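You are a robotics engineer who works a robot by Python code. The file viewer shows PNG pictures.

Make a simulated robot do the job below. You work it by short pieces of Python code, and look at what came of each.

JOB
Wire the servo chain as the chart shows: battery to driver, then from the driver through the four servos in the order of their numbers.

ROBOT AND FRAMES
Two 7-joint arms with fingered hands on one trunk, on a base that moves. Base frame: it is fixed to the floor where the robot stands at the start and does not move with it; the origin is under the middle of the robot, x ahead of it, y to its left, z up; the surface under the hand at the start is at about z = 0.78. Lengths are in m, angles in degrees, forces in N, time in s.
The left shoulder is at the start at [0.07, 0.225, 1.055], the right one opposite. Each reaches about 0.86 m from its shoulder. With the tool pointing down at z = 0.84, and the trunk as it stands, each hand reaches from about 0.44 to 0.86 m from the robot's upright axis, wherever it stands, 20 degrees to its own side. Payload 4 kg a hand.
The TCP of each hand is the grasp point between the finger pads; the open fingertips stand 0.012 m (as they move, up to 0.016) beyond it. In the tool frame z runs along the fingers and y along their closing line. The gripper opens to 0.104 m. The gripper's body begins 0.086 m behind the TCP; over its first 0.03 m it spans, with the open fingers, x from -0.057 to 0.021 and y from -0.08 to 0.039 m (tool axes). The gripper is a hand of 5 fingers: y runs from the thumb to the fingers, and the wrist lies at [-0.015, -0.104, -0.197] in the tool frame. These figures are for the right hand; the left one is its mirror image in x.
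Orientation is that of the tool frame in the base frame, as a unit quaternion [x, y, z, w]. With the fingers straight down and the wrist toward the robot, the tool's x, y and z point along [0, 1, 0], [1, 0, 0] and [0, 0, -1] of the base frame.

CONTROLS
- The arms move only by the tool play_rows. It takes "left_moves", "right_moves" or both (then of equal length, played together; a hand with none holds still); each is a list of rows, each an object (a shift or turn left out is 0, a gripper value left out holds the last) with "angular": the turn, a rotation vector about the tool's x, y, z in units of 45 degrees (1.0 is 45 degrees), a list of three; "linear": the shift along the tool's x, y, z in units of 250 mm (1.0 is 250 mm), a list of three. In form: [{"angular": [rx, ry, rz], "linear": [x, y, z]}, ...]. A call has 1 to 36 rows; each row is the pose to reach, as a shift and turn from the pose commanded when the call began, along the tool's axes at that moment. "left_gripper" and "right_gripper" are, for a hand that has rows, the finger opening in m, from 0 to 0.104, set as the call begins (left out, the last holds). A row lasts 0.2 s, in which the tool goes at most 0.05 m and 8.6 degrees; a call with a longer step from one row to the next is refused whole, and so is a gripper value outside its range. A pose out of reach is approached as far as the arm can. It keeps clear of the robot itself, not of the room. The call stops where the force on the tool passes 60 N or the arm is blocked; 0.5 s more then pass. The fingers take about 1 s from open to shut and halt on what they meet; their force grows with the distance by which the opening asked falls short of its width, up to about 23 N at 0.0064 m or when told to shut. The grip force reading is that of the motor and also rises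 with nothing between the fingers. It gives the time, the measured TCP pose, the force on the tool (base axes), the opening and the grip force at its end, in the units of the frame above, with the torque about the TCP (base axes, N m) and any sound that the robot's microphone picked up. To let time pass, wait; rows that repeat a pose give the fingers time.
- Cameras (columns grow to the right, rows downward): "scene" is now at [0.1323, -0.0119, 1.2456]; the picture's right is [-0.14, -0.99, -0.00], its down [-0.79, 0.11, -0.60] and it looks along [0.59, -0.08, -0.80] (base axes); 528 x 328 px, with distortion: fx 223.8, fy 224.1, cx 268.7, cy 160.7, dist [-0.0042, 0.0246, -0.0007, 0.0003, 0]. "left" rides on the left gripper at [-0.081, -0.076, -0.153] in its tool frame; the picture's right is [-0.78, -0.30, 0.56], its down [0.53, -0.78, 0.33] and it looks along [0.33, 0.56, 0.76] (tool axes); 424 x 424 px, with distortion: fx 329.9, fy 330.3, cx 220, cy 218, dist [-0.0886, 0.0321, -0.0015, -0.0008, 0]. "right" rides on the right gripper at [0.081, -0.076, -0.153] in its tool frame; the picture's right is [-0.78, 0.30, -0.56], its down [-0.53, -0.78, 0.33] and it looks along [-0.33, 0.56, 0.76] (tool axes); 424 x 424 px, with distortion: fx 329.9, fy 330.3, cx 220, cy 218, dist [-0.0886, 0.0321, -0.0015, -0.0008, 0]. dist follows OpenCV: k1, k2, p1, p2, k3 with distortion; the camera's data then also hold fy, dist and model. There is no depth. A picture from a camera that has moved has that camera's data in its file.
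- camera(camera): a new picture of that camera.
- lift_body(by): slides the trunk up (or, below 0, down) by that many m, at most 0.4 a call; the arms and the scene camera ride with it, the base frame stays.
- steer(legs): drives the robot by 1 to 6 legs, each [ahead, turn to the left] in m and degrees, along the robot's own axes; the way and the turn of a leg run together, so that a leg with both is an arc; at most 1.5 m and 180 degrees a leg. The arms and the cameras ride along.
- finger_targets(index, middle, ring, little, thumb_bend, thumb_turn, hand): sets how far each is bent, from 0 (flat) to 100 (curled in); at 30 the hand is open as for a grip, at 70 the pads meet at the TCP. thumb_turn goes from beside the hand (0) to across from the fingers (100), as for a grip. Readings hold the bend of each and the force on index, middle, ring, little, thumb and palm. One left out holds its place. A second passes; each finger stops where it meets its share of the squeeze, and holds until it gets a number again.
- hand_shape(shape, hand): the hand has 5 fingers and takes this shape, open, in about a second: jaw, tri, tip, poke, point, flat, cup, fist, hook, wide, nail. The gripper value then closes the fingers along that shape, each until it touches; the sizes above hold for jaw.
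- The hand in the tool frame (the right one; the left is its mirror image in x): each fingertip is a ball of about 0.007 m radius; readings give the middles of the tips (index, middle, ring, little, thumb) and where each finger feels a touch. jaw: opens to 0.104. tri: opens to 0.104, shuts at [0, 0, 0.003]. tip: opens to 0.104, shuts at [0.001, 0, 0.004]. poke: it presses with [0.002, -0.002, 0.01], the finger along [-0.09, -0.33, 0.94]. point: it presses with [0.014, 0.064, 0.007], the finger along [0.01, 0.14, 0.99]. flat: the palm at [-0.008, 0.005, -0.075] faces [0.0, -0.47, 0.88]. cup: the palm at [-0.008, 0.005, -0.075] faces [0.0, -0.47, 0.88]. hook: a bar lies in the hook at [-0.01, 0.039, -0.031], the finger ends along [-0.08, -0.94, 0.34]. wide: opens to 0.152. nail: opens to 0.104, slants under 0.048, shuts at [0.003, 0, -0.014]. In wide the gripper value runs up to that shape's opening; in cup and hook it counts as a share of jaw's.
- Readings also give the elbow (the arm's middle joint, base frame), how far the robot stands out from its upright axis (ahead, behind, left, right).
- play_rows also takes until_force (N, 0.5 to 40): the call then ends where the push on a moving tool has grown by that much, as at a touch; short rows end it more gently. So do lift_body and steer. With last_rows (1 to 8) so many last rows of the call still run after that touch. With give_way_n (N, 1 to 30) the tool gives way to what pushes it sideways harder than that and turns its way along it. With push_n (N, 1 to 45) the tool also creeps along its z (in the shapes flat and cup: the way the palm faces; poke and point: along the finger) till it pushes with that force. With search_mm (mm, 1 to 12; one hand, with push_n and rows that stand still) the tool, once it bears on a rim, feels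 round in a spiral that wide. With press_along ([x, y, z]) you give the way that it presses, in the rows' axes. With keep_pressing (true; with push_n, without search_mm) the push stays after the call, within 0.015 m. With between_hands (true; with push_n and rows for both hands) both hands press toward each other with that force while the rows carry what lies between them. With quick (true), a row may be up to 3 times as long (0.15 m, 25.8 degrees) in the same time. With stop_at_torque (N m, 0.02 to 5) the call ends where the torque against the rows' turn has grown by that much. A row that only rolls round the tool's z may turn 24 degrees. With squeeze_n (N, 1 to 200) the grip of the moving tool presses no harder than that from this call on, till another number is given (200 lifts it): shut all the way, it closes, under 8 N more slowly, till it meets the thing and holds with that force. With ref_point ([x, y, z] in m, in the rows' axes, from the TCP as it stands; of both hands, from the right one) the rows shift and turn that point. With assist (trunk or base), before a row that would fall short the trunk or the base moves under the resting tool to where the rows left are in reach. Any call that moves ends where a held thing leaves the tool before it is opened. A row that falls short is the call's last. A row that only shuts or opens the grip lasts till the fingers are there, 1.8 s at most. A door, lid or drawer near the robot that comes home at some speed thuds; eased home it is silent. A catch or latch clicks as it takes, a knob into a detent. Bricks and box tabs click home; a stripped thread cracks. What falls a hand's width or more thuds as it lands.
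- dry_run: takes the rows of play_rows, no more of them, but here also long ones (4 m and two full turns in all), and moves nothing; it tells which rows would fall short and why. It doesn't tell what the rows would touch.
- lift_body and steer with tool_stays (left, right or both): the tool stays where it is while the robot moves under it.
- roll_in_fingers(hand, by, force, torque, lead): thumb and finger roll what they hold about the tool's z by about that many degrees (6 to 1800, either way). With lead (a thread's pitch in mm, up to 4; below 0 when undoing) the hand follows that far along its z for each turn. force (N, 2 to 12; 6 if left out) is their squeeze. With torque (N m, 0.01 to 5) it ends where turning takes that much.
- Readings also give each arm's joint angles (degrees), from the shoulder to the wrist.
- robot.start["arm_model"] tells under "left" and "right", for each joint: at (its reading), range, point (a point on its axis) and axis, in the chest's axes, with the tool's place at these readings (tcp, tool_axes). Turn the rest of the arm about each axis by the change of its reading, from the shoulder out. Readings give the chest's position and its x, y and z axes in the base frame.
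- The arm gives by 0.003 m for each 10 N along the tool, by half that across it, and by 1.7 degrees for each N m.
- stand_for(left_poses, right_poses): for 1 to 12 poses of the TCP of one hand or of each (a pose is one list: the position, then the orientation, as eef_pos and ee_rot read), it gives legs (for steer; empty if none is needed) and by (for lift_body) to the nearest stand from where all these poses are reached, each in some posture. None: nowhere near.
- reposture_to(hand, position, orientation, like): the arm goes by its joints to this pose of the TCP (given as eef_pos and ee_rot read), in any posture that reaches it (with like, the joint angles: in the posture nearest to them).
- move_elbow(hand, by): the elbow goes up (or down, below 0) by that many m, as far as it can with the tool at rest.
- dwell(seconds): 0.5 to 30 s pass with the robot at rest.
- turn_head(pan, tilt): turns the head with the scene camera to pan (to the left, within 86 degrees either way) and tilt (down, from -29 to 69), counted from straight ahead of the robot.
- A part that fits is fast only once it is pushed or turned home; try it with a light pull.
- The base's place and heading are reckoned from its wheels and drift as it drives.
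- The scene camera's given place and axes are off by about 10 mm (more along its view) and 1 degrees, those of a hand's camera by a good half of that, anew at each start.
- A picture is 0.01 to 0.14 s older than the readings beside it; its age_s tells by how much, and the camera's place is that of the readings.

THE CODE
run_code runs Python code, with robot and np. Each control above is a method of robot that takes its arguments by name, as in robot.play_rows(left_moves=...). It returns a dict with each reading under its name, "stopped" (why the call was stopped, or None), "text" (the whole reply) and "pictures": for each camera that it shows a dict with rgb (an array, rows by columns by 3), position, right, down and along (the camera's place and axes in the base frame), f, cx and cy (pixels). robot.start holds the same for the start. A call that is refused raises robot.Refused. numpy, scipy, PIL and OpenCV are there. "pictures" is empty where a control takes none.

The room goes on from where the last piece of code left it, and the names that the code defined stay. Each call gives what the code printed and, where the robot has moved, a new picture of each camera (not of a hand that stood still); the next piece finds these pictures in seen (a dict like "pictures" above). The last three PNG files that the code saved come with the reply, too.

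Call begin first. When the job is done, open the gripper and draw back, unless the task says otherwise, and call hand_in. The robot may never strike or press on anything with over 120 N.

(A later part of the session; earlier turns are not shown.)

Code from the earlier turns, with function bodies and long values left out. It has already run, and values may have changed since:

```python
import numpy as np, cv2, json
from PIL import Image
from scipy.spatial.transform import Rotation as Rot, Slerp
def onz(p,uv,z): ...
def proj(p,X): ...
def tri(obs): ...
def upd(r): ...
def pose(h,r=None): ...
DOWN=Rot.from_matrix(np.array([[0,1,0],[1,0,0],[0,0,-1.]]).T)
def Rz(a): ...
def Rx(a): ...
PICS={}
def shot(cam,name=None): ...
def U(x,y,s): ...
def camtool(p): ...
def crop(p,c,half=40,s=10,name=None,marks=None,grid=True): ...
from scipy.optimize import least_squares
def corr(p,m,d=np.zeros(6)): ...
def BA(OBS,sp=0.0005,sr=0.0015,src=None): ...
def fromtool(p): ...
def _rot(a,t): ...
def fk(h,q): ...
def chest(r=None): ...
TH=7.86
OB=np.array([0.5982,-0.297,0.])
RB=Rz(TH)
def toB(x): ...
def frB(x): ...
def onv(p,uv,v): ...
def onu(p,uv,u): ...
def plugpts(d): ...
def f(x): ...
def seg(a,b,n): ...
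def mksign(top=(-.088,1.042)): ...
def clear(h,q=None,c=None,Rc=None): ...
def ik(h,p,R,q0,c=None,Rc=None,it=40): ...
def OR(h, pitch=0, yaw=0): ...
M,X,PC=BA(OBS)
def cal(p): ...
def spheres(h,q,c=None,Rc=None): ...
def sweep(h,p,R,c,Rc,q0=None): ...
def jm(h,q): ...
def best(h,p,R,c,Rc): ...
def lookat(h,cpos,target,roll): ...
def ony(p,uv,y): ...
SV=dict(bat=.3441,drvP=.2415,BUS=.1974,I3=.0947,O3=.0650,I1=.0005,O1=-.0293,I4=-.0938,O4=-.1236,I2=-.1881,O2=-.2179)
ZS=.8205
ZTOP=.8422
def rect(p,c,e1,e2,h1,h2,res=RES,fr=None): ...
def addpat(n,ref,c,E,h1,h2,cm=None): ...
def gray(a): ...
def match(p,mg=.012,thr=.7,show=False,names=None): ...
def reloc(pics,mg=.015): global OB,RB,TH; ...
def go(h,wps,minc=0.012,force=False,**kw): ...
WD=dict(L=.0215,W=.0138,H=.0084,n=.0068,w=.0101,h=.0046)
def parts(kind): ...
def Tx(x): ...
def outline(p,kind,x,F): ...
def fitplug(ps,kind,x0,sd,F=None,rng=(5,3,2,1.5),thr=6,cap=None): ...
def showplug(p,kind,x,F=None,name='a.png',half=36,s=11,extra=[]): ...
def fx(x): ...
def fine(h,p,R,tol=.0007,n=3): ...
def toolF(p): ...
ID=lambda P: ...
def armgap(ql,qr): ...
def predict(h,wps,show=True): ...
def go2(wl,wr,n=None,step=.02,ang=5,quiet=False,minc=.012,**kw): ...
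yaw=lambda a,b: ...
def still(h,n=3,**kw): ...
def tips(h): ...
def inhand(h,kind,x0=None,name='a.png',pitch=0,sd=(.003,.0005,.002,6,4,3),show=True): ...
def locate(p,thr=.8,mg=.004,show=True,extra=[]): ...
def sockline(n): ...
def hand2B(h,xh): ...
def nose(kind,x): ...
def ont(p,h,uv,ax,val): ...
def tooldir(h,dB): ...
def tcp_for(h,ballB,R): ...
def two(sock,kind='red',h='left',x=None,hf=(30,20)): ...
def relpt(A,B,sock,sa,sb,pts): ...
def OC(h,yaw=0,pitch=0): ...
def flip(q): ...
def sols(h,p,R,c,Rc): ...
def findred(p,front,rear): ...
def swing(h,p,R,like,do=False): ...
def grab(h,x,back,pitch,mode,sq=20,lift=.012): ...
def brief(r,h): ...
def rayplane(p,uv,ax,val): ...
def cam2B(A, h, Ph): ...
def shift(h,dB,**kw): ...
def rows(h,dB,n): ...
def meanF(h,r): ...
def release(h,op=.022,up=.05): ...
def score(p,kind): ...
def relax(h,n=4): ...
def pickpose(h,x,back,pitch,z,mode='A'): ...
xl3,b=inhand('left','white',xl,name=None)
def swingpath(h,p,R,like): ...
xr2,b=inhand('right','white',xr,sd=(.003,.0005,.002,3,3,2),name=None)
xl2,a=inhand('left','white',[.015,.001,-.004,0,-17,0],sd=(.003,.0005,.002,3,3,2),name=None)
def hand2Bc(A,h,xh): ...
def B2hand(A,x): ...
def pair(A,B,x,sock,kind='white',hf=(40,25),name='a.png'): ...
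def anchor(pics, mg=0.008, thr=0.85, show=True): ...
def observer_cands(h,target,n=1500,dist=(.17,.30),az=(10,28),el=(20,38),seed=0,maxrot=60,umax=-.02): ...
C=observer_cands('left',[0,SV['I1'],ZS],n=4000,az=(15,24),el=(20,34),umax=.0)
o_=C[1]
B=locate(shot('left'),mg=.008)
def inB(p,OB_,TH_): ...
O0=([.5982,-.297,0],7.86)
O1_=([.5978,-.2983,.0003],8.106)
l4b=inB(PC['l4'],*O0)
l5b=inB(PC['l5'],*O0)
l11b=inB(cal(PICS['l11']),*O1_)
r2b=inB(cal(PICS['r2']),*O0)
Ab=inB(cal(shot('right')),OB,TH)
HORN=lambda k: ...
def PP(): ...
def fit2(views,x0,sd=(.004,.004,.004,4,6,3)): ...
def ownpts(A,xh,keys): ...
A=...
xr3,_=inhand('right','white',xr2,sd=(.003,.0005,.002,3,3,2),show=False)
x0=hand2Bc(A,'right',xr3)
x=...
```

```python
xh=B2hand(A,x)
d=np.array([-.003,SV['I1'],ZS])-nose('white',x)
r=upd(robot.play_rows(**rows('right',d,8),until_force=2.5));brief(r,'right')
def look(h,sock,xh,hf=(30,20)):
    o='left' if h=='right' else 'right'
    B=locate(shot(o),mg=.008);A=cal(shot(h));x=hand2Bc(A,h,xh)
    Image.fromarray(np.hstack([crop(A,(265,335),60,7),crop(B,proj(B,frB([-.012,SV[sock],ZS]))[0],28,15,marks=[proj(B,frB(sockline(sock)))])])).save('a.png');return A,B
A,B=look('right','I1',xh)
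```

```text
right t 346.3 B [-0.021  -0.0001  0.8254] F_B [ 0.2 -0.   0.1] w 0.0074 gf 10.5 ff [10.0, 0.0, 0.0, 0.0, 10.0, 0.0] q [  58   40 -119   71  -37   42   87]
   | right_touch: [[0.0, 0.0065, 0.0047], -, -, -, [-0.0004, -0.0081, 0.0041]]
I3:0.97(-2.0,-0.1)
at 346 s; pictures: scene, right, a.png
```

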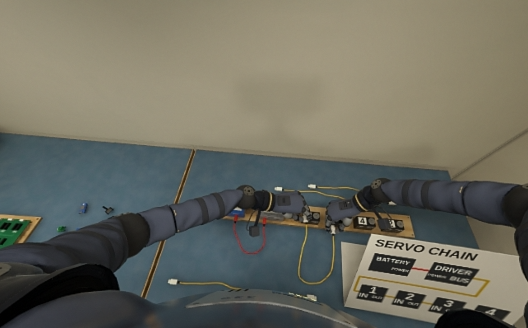

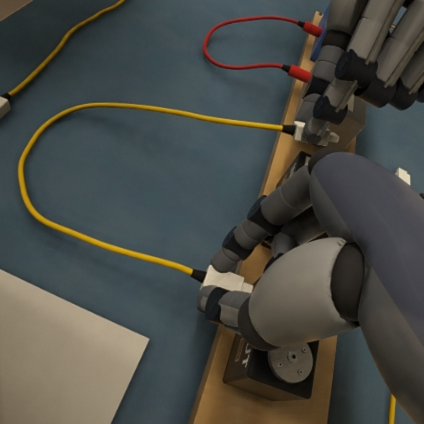

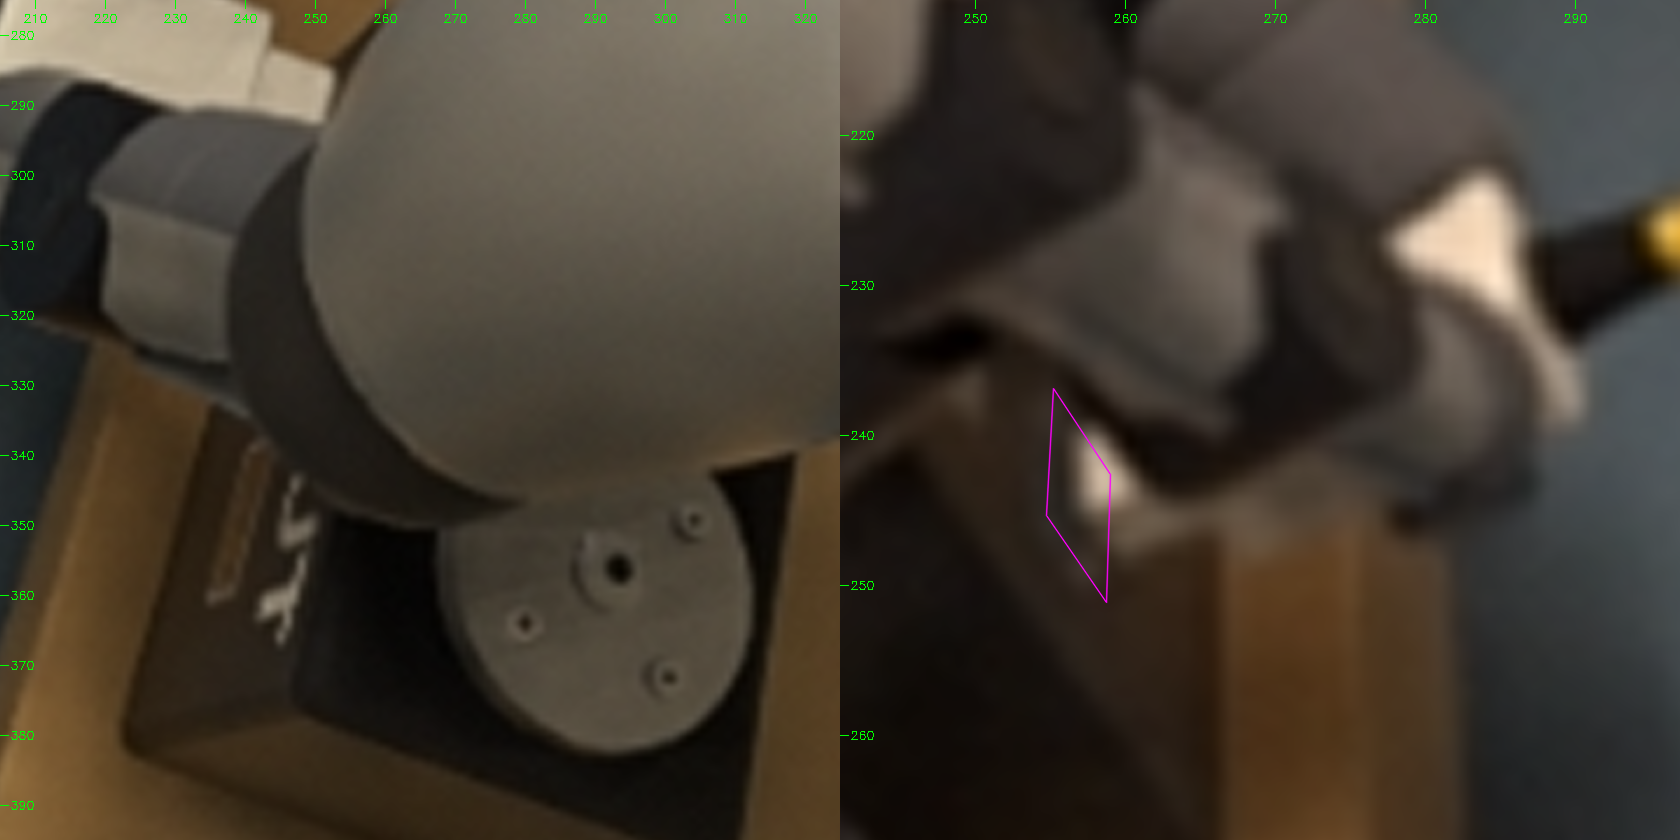

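```python
A=locate(shot('right'),mg=.008,extra=[('O1',np.array([0,SV['O1'],ZS]),np.array([239.3,349.5])),('h',HORN('1'),np.array([290.5,357.7]))])
x0=hand2Bc(A,'right',xh);print(fx(x0),nose('white',x0)*1000)
x=fit2([(A,ownpts(A,xr3,['FL','RL','RR','nL','bRR']),.5),(B,dict(nL=(257,245),bnL=(259.2,248.4),RR=(284.2,222),bRL=(290.7,239.3)),.6)],x0)
print(fx(x),nose('white',x)*1000)
d=np.array([0,SV['I1'],ZS])-nose('white',x);d[0]=0;print(d)
if np.linalg.norm(d)>.0004: r=upd(robot.play_rows(**rows('right',d,2)))
p0=toB(pose('right')[0])
r=upd(robot.play_rows(**rows('right',[.008,0,0],10),until_force=2.5));brief(r,'right');print((toB(pose('right')[0])-p0)*1000)
A,B=look('right','I1',xh)
```

```text
pos [ -8.9   0.8 822.4] ypr [-0.3 -1.5 -1.3] [ -2.1299   0.7466 822.6318]
  res [ 0.4 -0.1  0.1 -0.4  1.   0.   0.3  0.1 -0.4  0.5  0.2 -0.5  0.7 -0.1  2.   0.7  0.2 -0.5]
pos [ -8.8   1.3 821.3] ypr [ 0.2 -0.6 -1.9] [ -1.9897   1.2967 821.3918]
[ 0.     -0.0008 -0.0009]
right t 349.2 B [-0.0176  0.0004  0.8246] F_B [-0.9 -0.1  0.2] w 0.0076 gf 17.3 ff [16.6, 0.1, 0.1, 0.0, 17.0, 0.0] q [  58   39 -119   70  -37   42   87]
   | right_touch: [[0.0011, 0.0056, 0.0027], -, -, -, [0.001, -0.0074, 0.0028]]
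   | stopped in row 9 (right hand): the force on the tool changed by as much as was asked; the commanded pose now lies on the row's line, as far along as the tool got
[ 3.4352  2.2582 -1.1   ]
I3:0.94(-2.0,0.1)
at 349 s; pictures: scene, right, a.png
```

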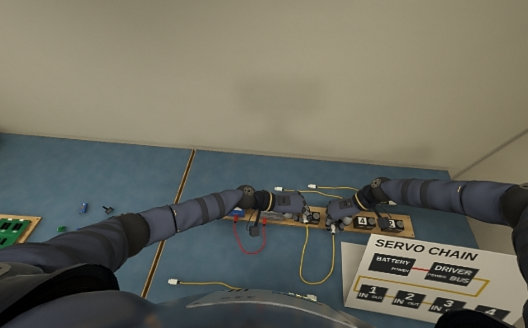

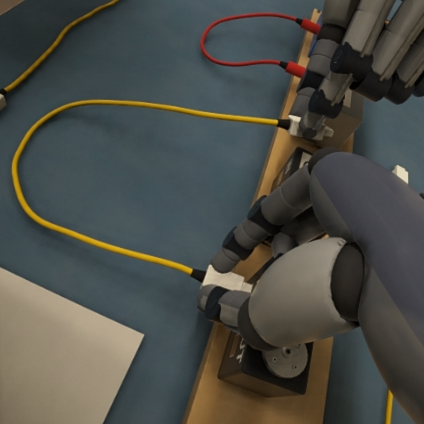

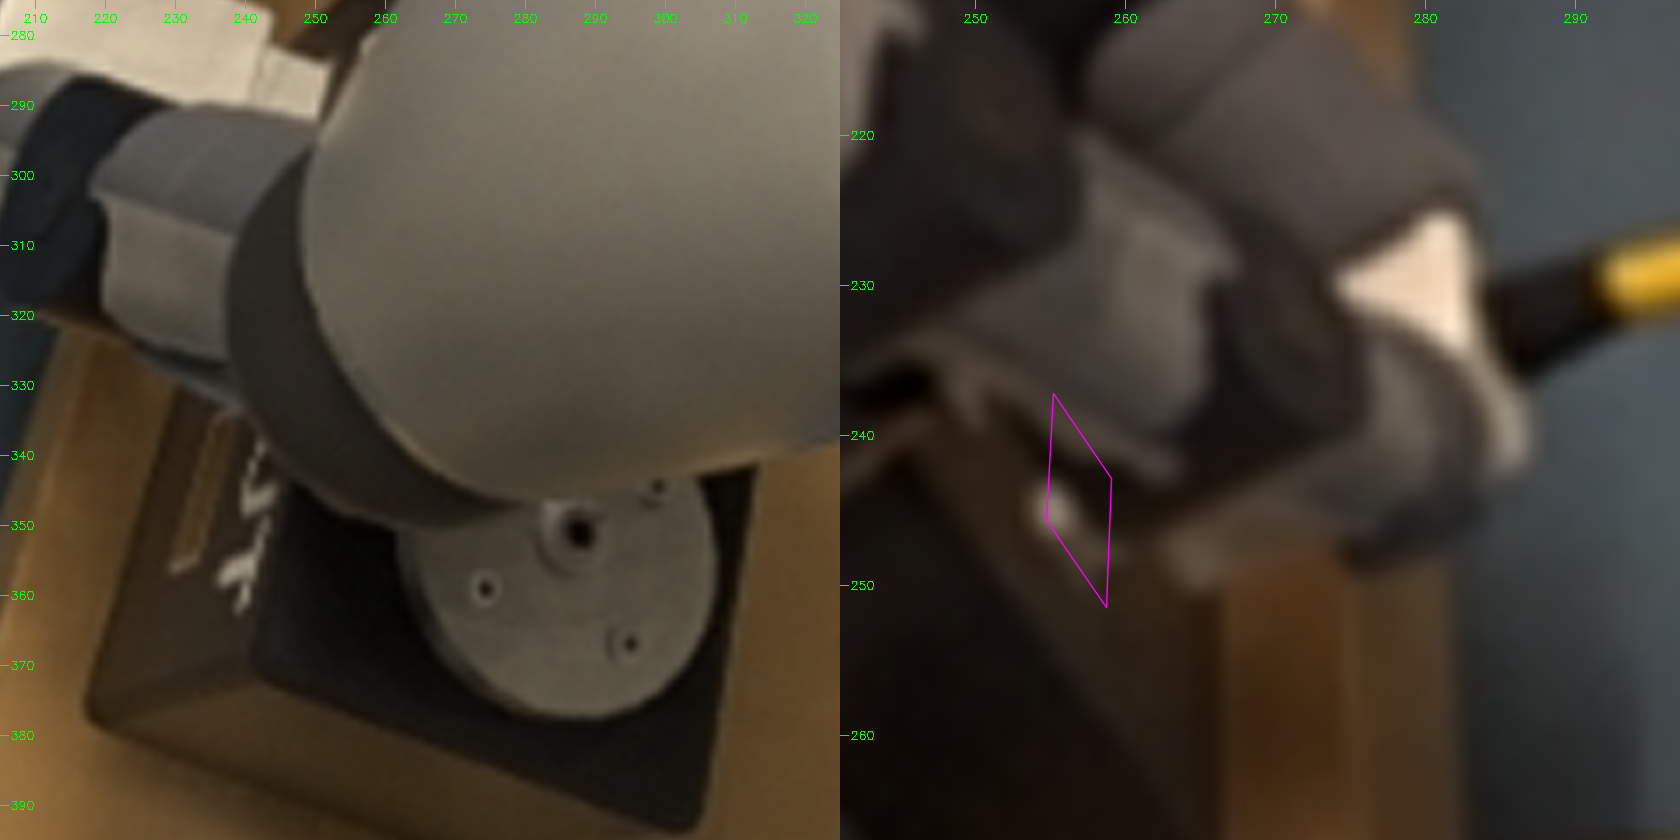

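```python
p0=toB(pose('right')[0])
r=still('right',10,push_n=9,search_mm=2,press_along=tooldir('right',[1,0,0]));brief(r,'right');print((toB(pose('right')[0])-p0)*1000,r['right_torque'])
A,B=look('right','I1',xh)
```

```text
right t 361.8 B [-0.0116  0.0006  0.8261] F_B [-4.2 -0.4  1. ] w 0.0065 gf 23.0 ff [21.2, 0.0, 0.0, 0.0, 23.6, 0.0] q [  58   38 -118   67  -36   45   88]
   | right_mean force: [-4.87, -1.75, 0.64]
   | right_touch: [[0.0024, 0.005, 0.003], -, -, -, [0.0007, -0.0083, 0.0039]]
   | the right tool went since the first touch: [0.0058, 0.0022, 0.0019]
   | heard: snap
   | stopped in row 10 (right hand): it sank and bears again, or is held from two sides; the commanded pose is now the measured one
[5.9809 0.1969 1.5   ] [-0.01, 0.0, -0.03]
I3:0.97(-1.9,-0.0) I4:0.85(-7.9,-2.0)
at 362 s; pictures: scene, right, a.png
```

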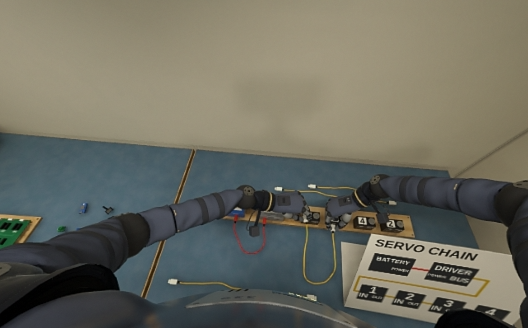

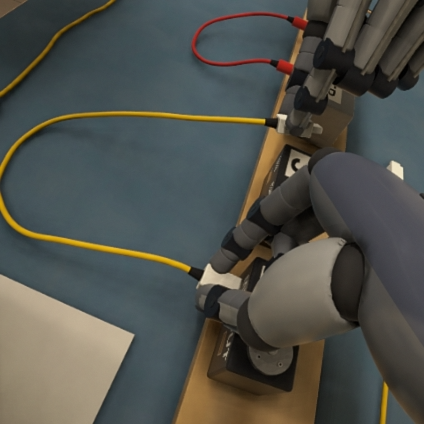

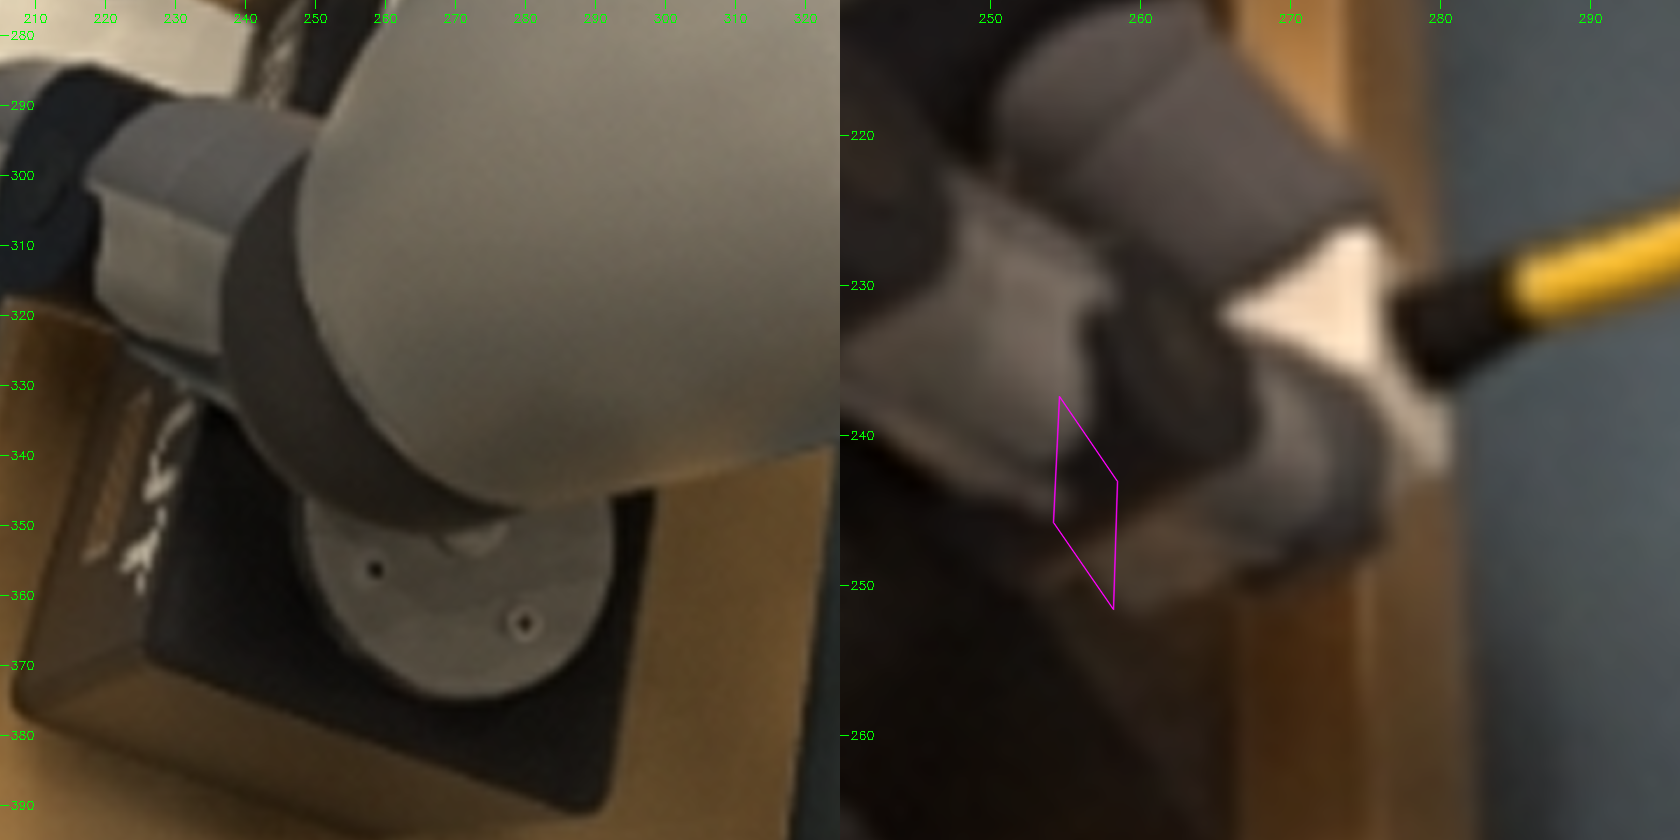

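```python
r=still('right',5,push_n=12,press_along=tooldir('right',[1,0,0]));brief(r,'right')
def leave_right(v,op=.021):
    relax('right');r=still('right',5,grip=op);brief(r,'right')
    b=toB(pose('right')[0])
    w=[(frB([b[0]-.004,v,b[2]+.012]),OR('right',19,0)),(frB([b[0]-.004,v,.86]),OR('right',22,0))]
    r=go('right',w,step=.005,ang=2,until_force=4)
    if r['stopped']: raise RuntimeError('caught')
    r=go('right',[(frB([-.01,v,.94]),OR('right',22,0))],step=.015)
leave_right(0.0)
B=locate(shot('left'),mg=.008)
x=np.r_[0,SV['I1'],ZS,0,0,0];showplug(B,'white',x,half=36,s=12);
```

```text
right t 363.0 B [-0.0101  0.0019  0.8263] F_B [-11.4  -1.    1.9] w 0.0065 gf 22.7 ff [20.6, 0.1, 0.1, 0.1, 25.3, 0.0] q [  58   37 -118   66  -36   46   88]
   | right_mean force: [-8.25, -1.61, 1.47]
   | right_touch: [[0.0022, 0.0049, 0.0033], -, -, -, [0.0023, -0.0086, 0.0034]]
   F [-1.  -2.5 -0.6] [-0.0111  0.0002  0.827 ]
right t 370.3 B [-0.0118  0.0001  0.8269] F_B [-0.6 -0.6  0.7] w 0.0211 gf 0.0 ff [0.0, 0.0, 0.0, 0.0, 0.4, 0.0] q [  58   38 -118   68  -37   44   88]
   | right_mean force: [-0.43, -0.51, 0.06]
   | right_touch: [-, -, -, -, [-0.0078, -0.027, -0.0184]]
right t 372.3 B [-0.0164 -0.0022  0.8592] F_B [-0.6  0.2 -0.6] w 0.0227 gf 0.3 ff [0.0, 0.1, 0.0, 0.1, 0.0, 0.0] q [  63   41 -120   75  -38   45   93]
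   err [-0.2482 -2.2744 -0.7921] 0.3
   clear {'cam': 0.036, 'stalk': 0.053}
right t 374.0 B [-0.0091  0.0011  0.9399] F_B [ 1.  -0.7  0.1] w 0.0227 gf 0.0 ff [0.0, 0.0, 0.1, 0.0, 0.0, 0.0] q [  76   47 -124   88  -42   46  103]
   err [ 0.7633  1.2394 -0.0921] 0.33
I3:0.97(-2.0,-0.2) t1:0.98(-3.0,0.9)
at 374 s; pictures: scene, right, a.png
```

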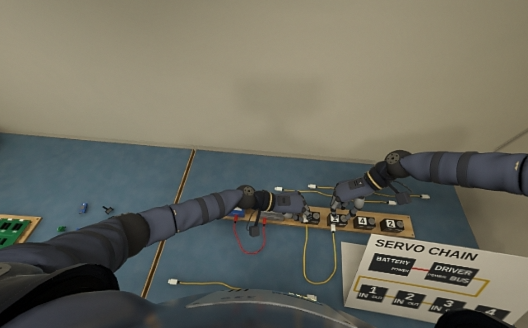

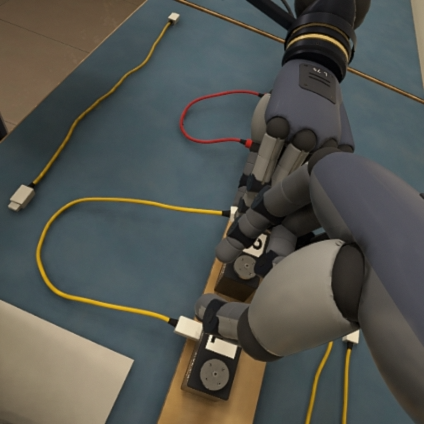

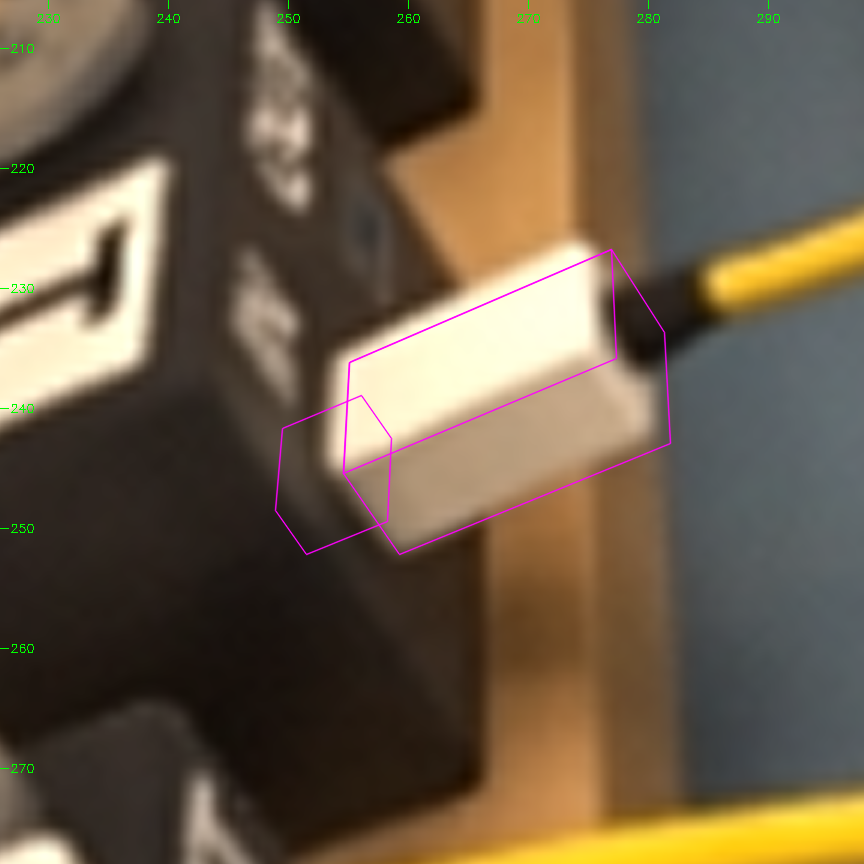

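```python
r=go('left',[(frB([-.03,.15,.875]),OR('left',10,0)),(frB([-.034,SV['BUS'],.85]),OR('left',16,0)),(frB([-.030,SV['BUS'],.829]),OR('left',16,0))],step=.012,ang=4)
r=go('right',[(frB([.03,.0,.97]),OR('right',15,-15))],quiet=True)
C=observer_cands('right',[0,SV['BUS'],ZS],n=4000,az=(12,24),el=(20,36),umax=.2,dist=(.18,.3))
```

```text
left t 377.6 B [-0.0302  0.1973  0.8284] F_B [-0.2 -0.1 -0.1] w 0.0059 gf 10.3 ff [10.3, 0.0, 0.0, 0.0, 10.3, 0.0] q [  49   22 -102   74  104  -36  -53]
   | left_touch: [[-0.0012, 0.0063, 0.0048], -, -, -, [-0.0007, -0.0067, 0.0035]]
   err [-0.1529 -0.0733 -0.5921] 0.15
[ 0.22 21.24 32.83] [84. 57.] 44 [0.093 0.092 0.86 ] (0.021, 0.052)
[ 0.22 23.67 34.57] [107.  68.] 43 [0.085 0.096 0.861] (0.029, 0.041)
[ 0.22 20.96 35.71] [94. 52.] 44 [0.094 0.093 0.865] (0.038, 0.048)
[ 0.22 19.57 33.82] [74. 63.] 44 [0.097 0.096 0.866] (0.023, 0.051)
[ 0.23 19.93 35.9 ] [116.  78.] 34 [0.08  0.09  0.847] (0.038, 0.051)
[ 0.23 17.34 35.38] [96. 52.] 40 [0.097 0.089 0.858] (0.045, 0.056)
at 379 s; pictures: scene, right, left
```

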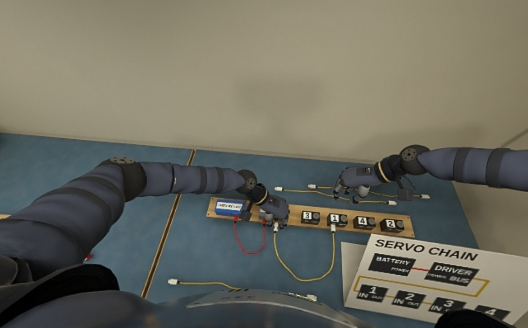

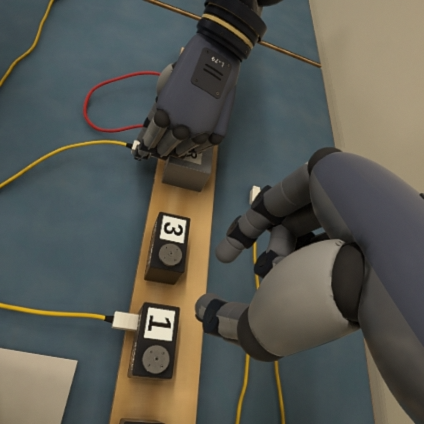

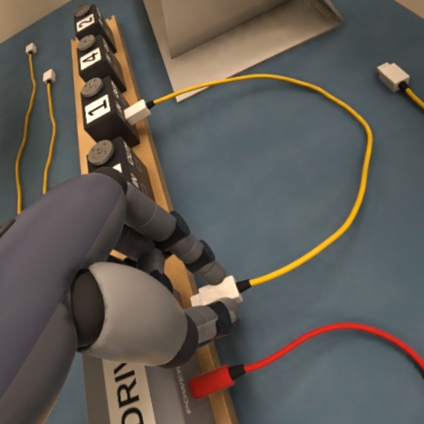

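```python
o_=C[5]
w=[(o_[6]+[0,0,.07]+RB.apply([.0,-.02,0]),o_[7]),(o_[6]+[0,0,.005],o_[7])]
predict('right',w)
r=go('right',w,step=.015,ang=4)
B=locate(shot('right'),mg=.008);A=locate(shot('left'),mg=.008)
xl3,_=inhand('left','white',xl2,sd=(.003,.0005,.002,3,3,2),show=False)
x0=hand2Bc(A,'left',xl3);print(fx(x0));pair(A,B,x0,'BUS')
crop(A,(190,380),44,10,'b.png',marks=[proj(A,frB([[-.0212,SV['drvP'],ZS]]))[0],proj(A,frB([[.014,.1835,.8425],[.014,.2598,.8421],[.0375,.2597,.8427]]))]);
```

```text
right pred q [  68.   34. -134.   88.  -65.  -21.  112.] err 0.0001 jm 8.0 {'fore': 0.051, 'wrist': 0.061, 'cam': 0.011, 'stalk': 0.034, 'arms': 0.055}
Traceback (most recent call last):
  File "code87", line 5, in <module>
    r=go('right',w,step=.015,ang=4)
  File "code23", line 11, in go
    if bad or (em>.002 and not force): raise RuntimeError(f'clearance {bad} ik {em}')
                                       ^^^^^^^^^^^^^^^^^^^^^^^^^^^^^^^^^^^^^^^^^^^^^^
RuntimeError: clearance {'cam': 0.011} ik 7.662090903555277e-05
at 379 s; pictures: none, as the robot has not moved
```

```python
w=[(frB([.10,.07,.96]),OR('right',10,-25)),(o_[6]+[0,0,.05]+RB.apply([.015,.015,0]),o_[7]),(o_[6]+[0,0,.003],o_[7])]
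predict('right',w)
r=go('right',w,step=.015,ang=4)
B=locate(shot('right'),mg=.008);A=locate(shot('left'),mg=.008)
xl3,_=inhand('left','white',xl2,sd=(.003,.0005,.002,3,3,2),show=False)
x0=hand2Bc(A,'left',xl3);print(fx(x0));pair(A,B,x0,'BUS')
crop(A,(190,380),44,10,'b.png',marks=[proj(A,frB([[-.0212,SV['drvP'],ZS]]))[0],proj(A,frB([[.014,.1835,.8425],[.014,.2598,.8421],[.0375,.2597,.8427]]))]);
```

```text
right pred q [  72.   30. -142.   88.  -66.  -26.  118.] err 0.0 jm 2.9 {'fore': 0.053, 'wrist': 0.061, 'cam': 0.049, 'stalk': 0.074, 'arms': 0.055}
right t 383.4 B [0.098  0.0906 0.8609] F_B [0.2 0.6 0.3] w 0.0227 gf 0.1 ff [0.1, 0.1, 0.1, 0.1, 0.0, 0.1] q [  61   38 -122   87  -63  -14  102]
   err [ 1.2799  1.5467 -0.1675] 0.43
   clear {'fore': 0.045, 'cam': 0.052}
I3:0.98(-0.1,1.7) t3:0.98(0.3,1.4) 
I3:0.84(-4.1,-4.2) O3:0.84(-5.3,-4.7) t1:0.98(-0.1,-0.6) 
   inhand pos [14.4  0.5 -5.1] ypr [  1.7 -23.4   1.1]
pos [-19.3 196.5 819.7] ypr [ 1.5 -7.1  1.5]
at 383 s; pictures: scene, right, a.png, b.png
```

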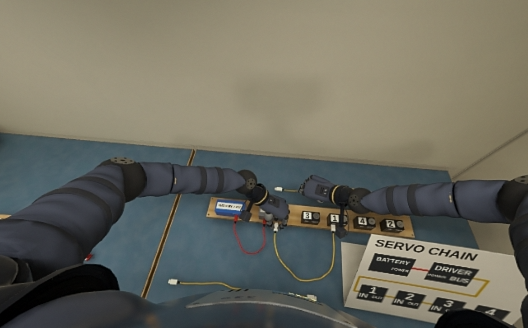

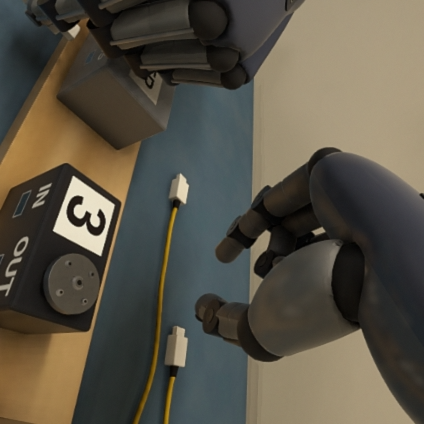

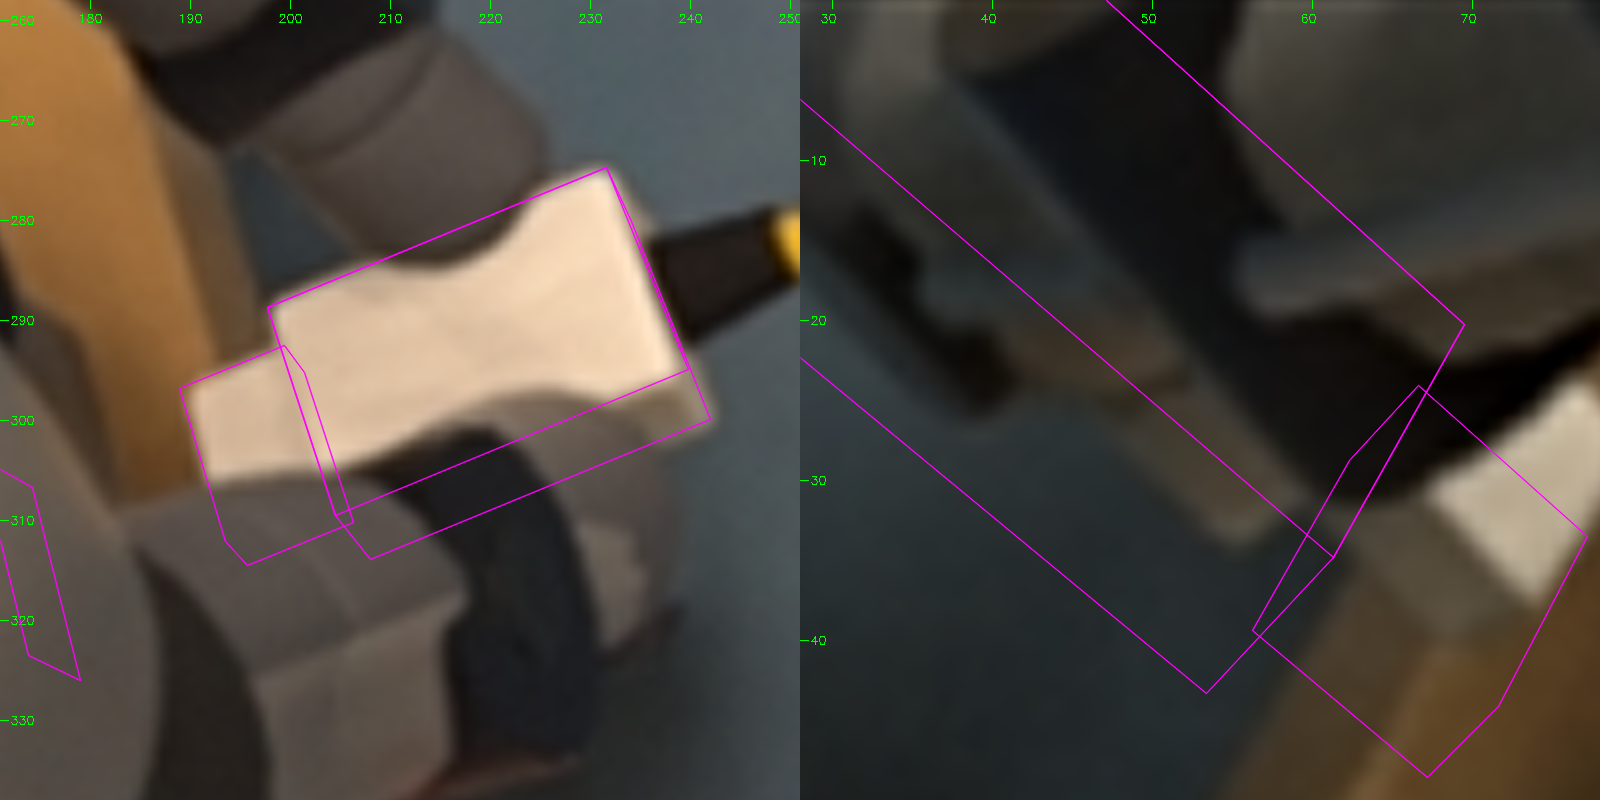

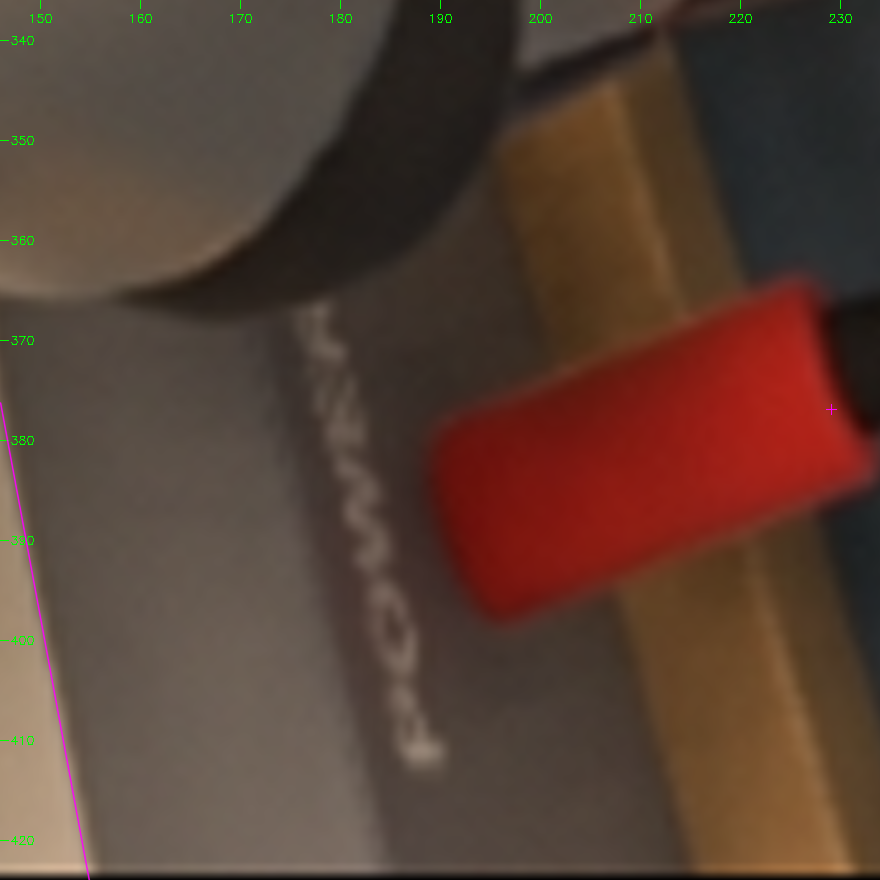

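```python
def bright(p,g=.55): return dict(p,rgb=(255*(p['rgb']/255.)**g).astype(np.uint8))
def locate(p,thr=.8,mg=.004,show=True,extra=[],names=None):
    q=cal(p);m=match(q,mg=mg,thr=thr,show=show,names=names)+list(extra)
    if not m: return q
    def f(d): return np.r_[(proj(corr(q,np.zeros(6),d),frB([a[1] for a in m]))-np.array([a[2] for a in m])).ravel()/.5,d[:3]/.002,d[3:]/.004]
    s=least_squares(f,np.zeros(6),x_scale=1e-3,loss='soft_l1')
    if show: print('  loc',(RB.inv().apply(s.x[:3])*1000).round(1),np.degrees(s.x[3:]).round(2),'res',(s.fun[:-6]*.5).round(1))
    return corr(q,np.zeros(6),s.x)
def redanchor(p,sock='drvP'):
    q=cal(p);x=fitplug(q,'red',np.r_[0,SV[sock],ZS,0,0,0],[.004,.004,.0001,3,.1,.1],rng=(7,4,2,1.5));t,R=Tx(x)
    return [('r',np.array([-a,SV[sock],ZS]),proj(q,frB(t+R.apply([-a,0,0])))[0]) for a in (.002,.019)]
pa=shot('left');ex=redanchor(pa);print(ex)
A=locate(pa,mg=.008,extra=ex,names=['t1','t3'])
x0=hand2Bc(A,'left',xl3);print(fx(x0))
crop(bright(B),(75,50),40,11,'a.png',marks=[proj(B,frB(sockline('BUS')))]);
```

```text
[('r', array([-0.002 ,  0.2415,  0.8205]), array([197.0343, 386.7139])), ('r', array([-0.019 ,  0.2415,  0.8205]), array([225.7123, 375.1544]))]
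t1:0.98(-0.1,-0.6) 
  loc [-1.   1.5  0.7] [-0.03  0.01 -0.  ] res [-0.  -0.1  0.1 -0.1 -0.   0.1]
pos [-18.9 198.  820.6] ypr [ 1.5 -7.2  1.5]
at 383 s; pictures: a.png
```

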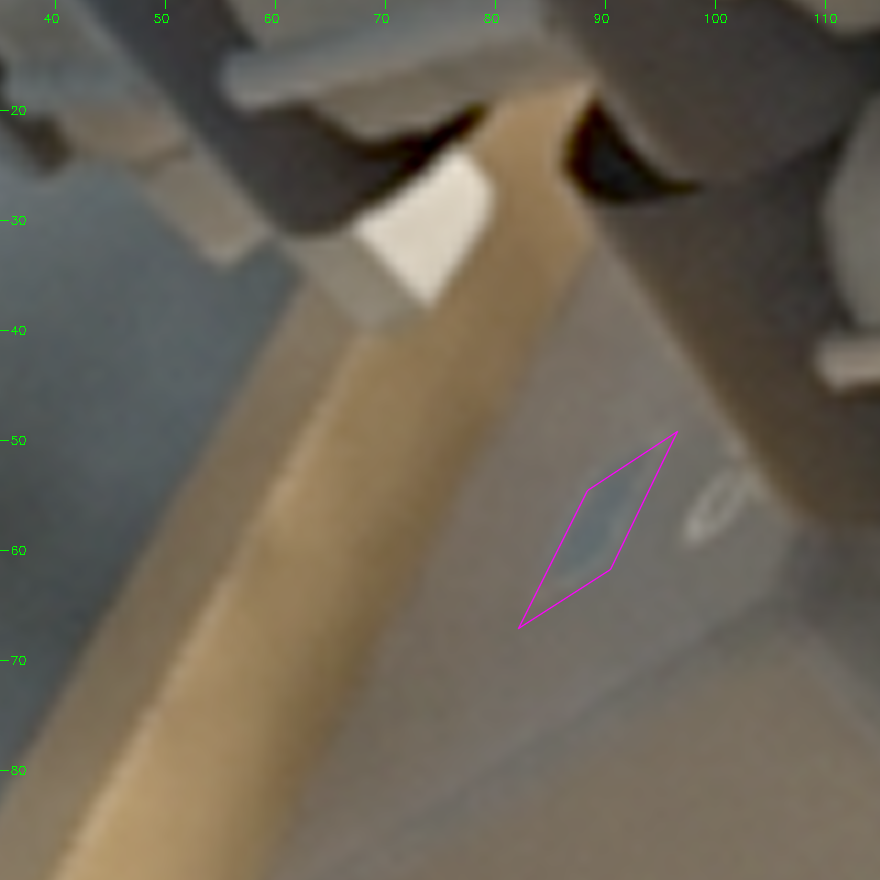

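```python
x=fit2([(A,ownpts(A,xl3,['FR','RR','RL','nR','bRL']),.5),(B,dict(nR=(74,37.8),bnR=(69,40.3),nL=(80.3,26.5),bFR=(55.5,34.5)),.6)],x0)
print(fx(x),nose('white',x)*1000,'hand',fx(B2hand(A,x)))
xh=B2hand(A,x)
def align(h,x,sock,u=-.003,rot=True):
    # turn the hand about the nose so that the plug lies along the axis, and bring the nose before the socket
    tp,tR=pose(h);n=nose('white',x);Rp=Rot.from_euler('ZYX',x[3:],degrees=True)
    dR=RB*Rp.inv()*RB.inv() if rot else Rot.identity()
    return frB([u,SV[sock],ZS])+dR.apply(tp-frB(n)),dR*tR
p_,R_=align('left',x,'BUS');print(toB(p_),(RB.inv()*R_*(Rz(-90)*DOWN).inv()).as_euler('ZYX',degrees=True))
r=go('left',[(p_,R_)],step=.002,ang=1.5,until_force=3)
pa=shot('left');A=locate(pa,mg=.008,extra=redanchor(pa),names=['t1','t3']);B=locate(shot('right'),mg=.008,show=False)
x0=hand2Bc(A,'left',xh);print(fx(x0),nose('white',x0)*1000);pair(A,bright(B),x0,'BUS',hf=(40,32))
```

```text
res [ 1.8 -0.   1.2 -1.6 -0.4  0.4  3.   0.1  3.8 -0.7  1.2  0.4  0.5  2.1  1.2  2.7  1.  -0.3]
pos [-20.4 199.4 823.2] ypr [-0.9  1.2  2.1] [-13.5946 199.3363 823.0592] hand pos [12.2  2.  -3.1] ypr [ -0.9 -15.    2.4]
[-0.0193  0.1943  0.8257] [ 0.3862 14.8188 -2.2789]
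left t 385.1 B [-0.0184  0.1951  0.8254] F_B [ 0.2 -0.7  0.5] w 0.0059 gf 10.5 ff [10.3, 0.1, 0.1, 0.0, 10.3, 0.1] q [ 47  22 -99  72 106 -35 -57]
   | left_touch: [[-0.0018, 0.0058, 0.0046], -, -, -, [-0.001, -0.0083, 0.0042]]
   err [ 0.7918  0.9741 -0.3126] 0.28
t1:0.98(0.8,-1.5) 
  loc [-0.6  0.9  0.1] [ 0.04  0.01 -0.16] res [ 0.1 -0.1 -0.  -0.1  0.   0.2]
pos [ -9.6 197.  819.7] ypr [ 0.4 -0.   0.1] [ -2.801  197.0653 819.7205]
Traceback (most recent call last):
  File "code90", line 13, in <module>
    x0=hand2Bc(A,'left',xh);print(fx(x0),nose('white',x0)*1000);pair(A,bright(B),x0,'BUS',hf=(40,32))
                                                                ~~~~^^^^^^^^^^^^^^^^^^^^^^^^^^^^^^^^^
  File "code74", line 14, in pair
    Image.fromarray(np.hstack([showplug(p,kind,x,name=None,half=f_,s=400//f_,extra=[proj(p,frB(sockline(sock)))]) for p,f_ in((A,hf[0]),(B,hf[1]))])).save(name)
                    ~~~~~~~~~^^^^^^^^^^^^^^^^^^^^^^^^^^^^^^^^^^^^^^^^^^^^^^^^^^^^^^^^^^^^^^^^^^^^^^^^^^^^^^^^^^^^^^^^^^^^^^^^^^^^^^^^^^^^^^^^^^^^^^^
ValueError: all the input array dimensions except for the concatenation axis must match exactly, but along dimension 0, the array at index 0 has size 800 and the array at index 1 has size 768
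at 385 s; pictures: scene, left
```

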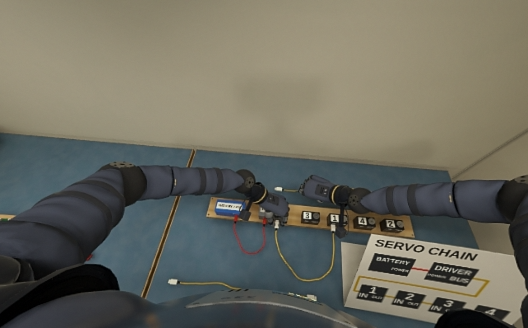

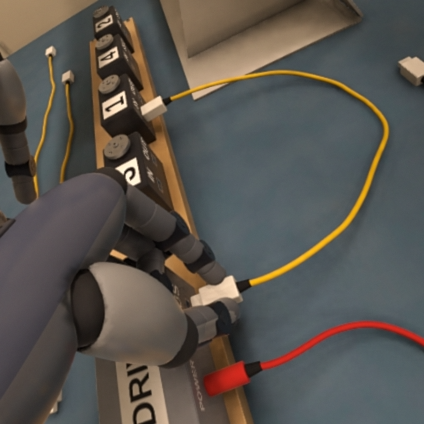

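```python
def hcat(ims,name='a.png'):
    H=max(i.shape[0] for i in ims);Image.fromarray(np.hstack([np.pad(i,((0,H-i.shape[0]),(0,0),(0,0))) for i in ims])).save(name)
def pair(A,B,x,sock,kind='white',hf=(36,28),name='a.png'):
    hcat([showplug(p,kind,x,name=None,half=f_,s=360//f_,extra=[proj(p,frB(sockline(sock)))]) for p,f_ in((A,hf[0]),(B,hf[1]))],name)
pair(A,bright(B),x0,'BUS')
```

```text
at 385 s; pictures: a.png
```

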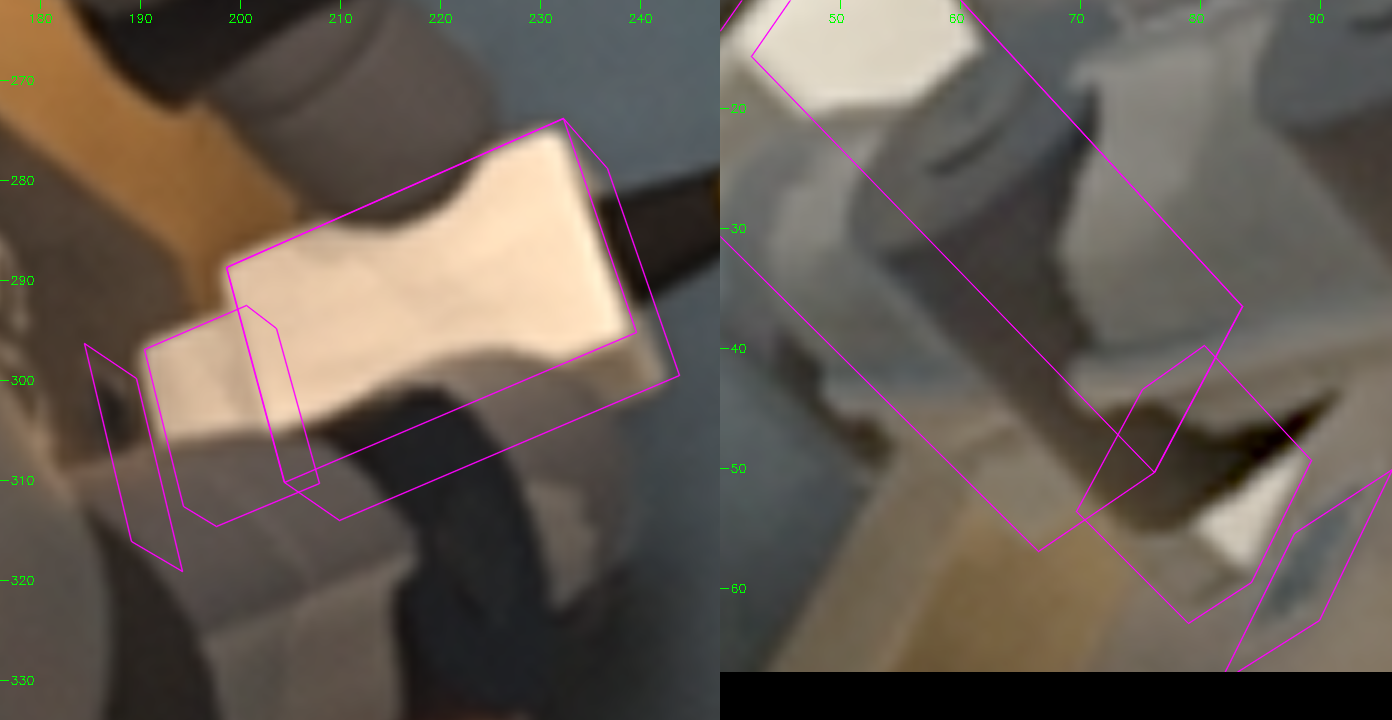

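```python
def insert(h,push=10,srch=2,adv=.008):
    p0=toB(pose(h)[0])
    r=upd(robot.play_rows(**rows(h,[adv,0,0],10),until_force=2.5));brief(r,h);print('   moved',((toB(pose(h)[0])-p0)*1000).round(1))
    if 'snap' not in r['text']:
        r=still(h,10,push_n=push,search_mm=srch,press_along=tooldir(h,[1,0,0]));brief(r,h);print('   moved',((toB(pose(h)[0])-p0)*1000).round(1))
    return r
r=insert('left')
hcat([crop(shot('left'),(205,295),40,8),crop(bright(shot('right')),(75,50),40,8)])
```

```text
left t 387.2 B [-0.0143  0.1943  0.8254] F_B [-0.1  1.6  0.8] w 0.0052 gf 13.1 ff [13.6, 0.1, 0.1, 0.0, 14.8, 0.0] q [ 47  21 -98  71 106 -36 -58]
   | left_touch: [[-0.0033, 0.0064, 0.004], -, -, -, [-0.0015, -0.0082, 0.0047]]
   | stopped in row 8 (left hand): the force on the tool changed by as much as was asked; the commanded pose now lies on the row's line, as far along as the tool got
   moved [ 4.  -0.8  0. ]
left t 395.8 B [-0.0114  0.1943  0.8286] F_B [-2.6  1.4  0.9] w 0.0045 gf 23.3 ff [21.4, 0.0, 0.0, 0.0, 27.2, 0.0] q [ 46  21 -97  70 105 -38 -58]
   | left_mean force: [-5.6, 0.54, 0.23]
   | left_touch: [[-0.0002, 0.0048, 0.0041], -, -, -, [0.0011, -0.0088, 0.0033]]
   | the left tool went since the first touch: [0.0026, 0.0026, 0.0019]
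   | heard: snap
   | stopped in row 10 (left hand): it sank and bears again, or is held from two sides; the commanded pose is now the measured one
   moved [ 6.9 -0.8  3.2]
at 396 s; pictures: scene, left, a.png
```

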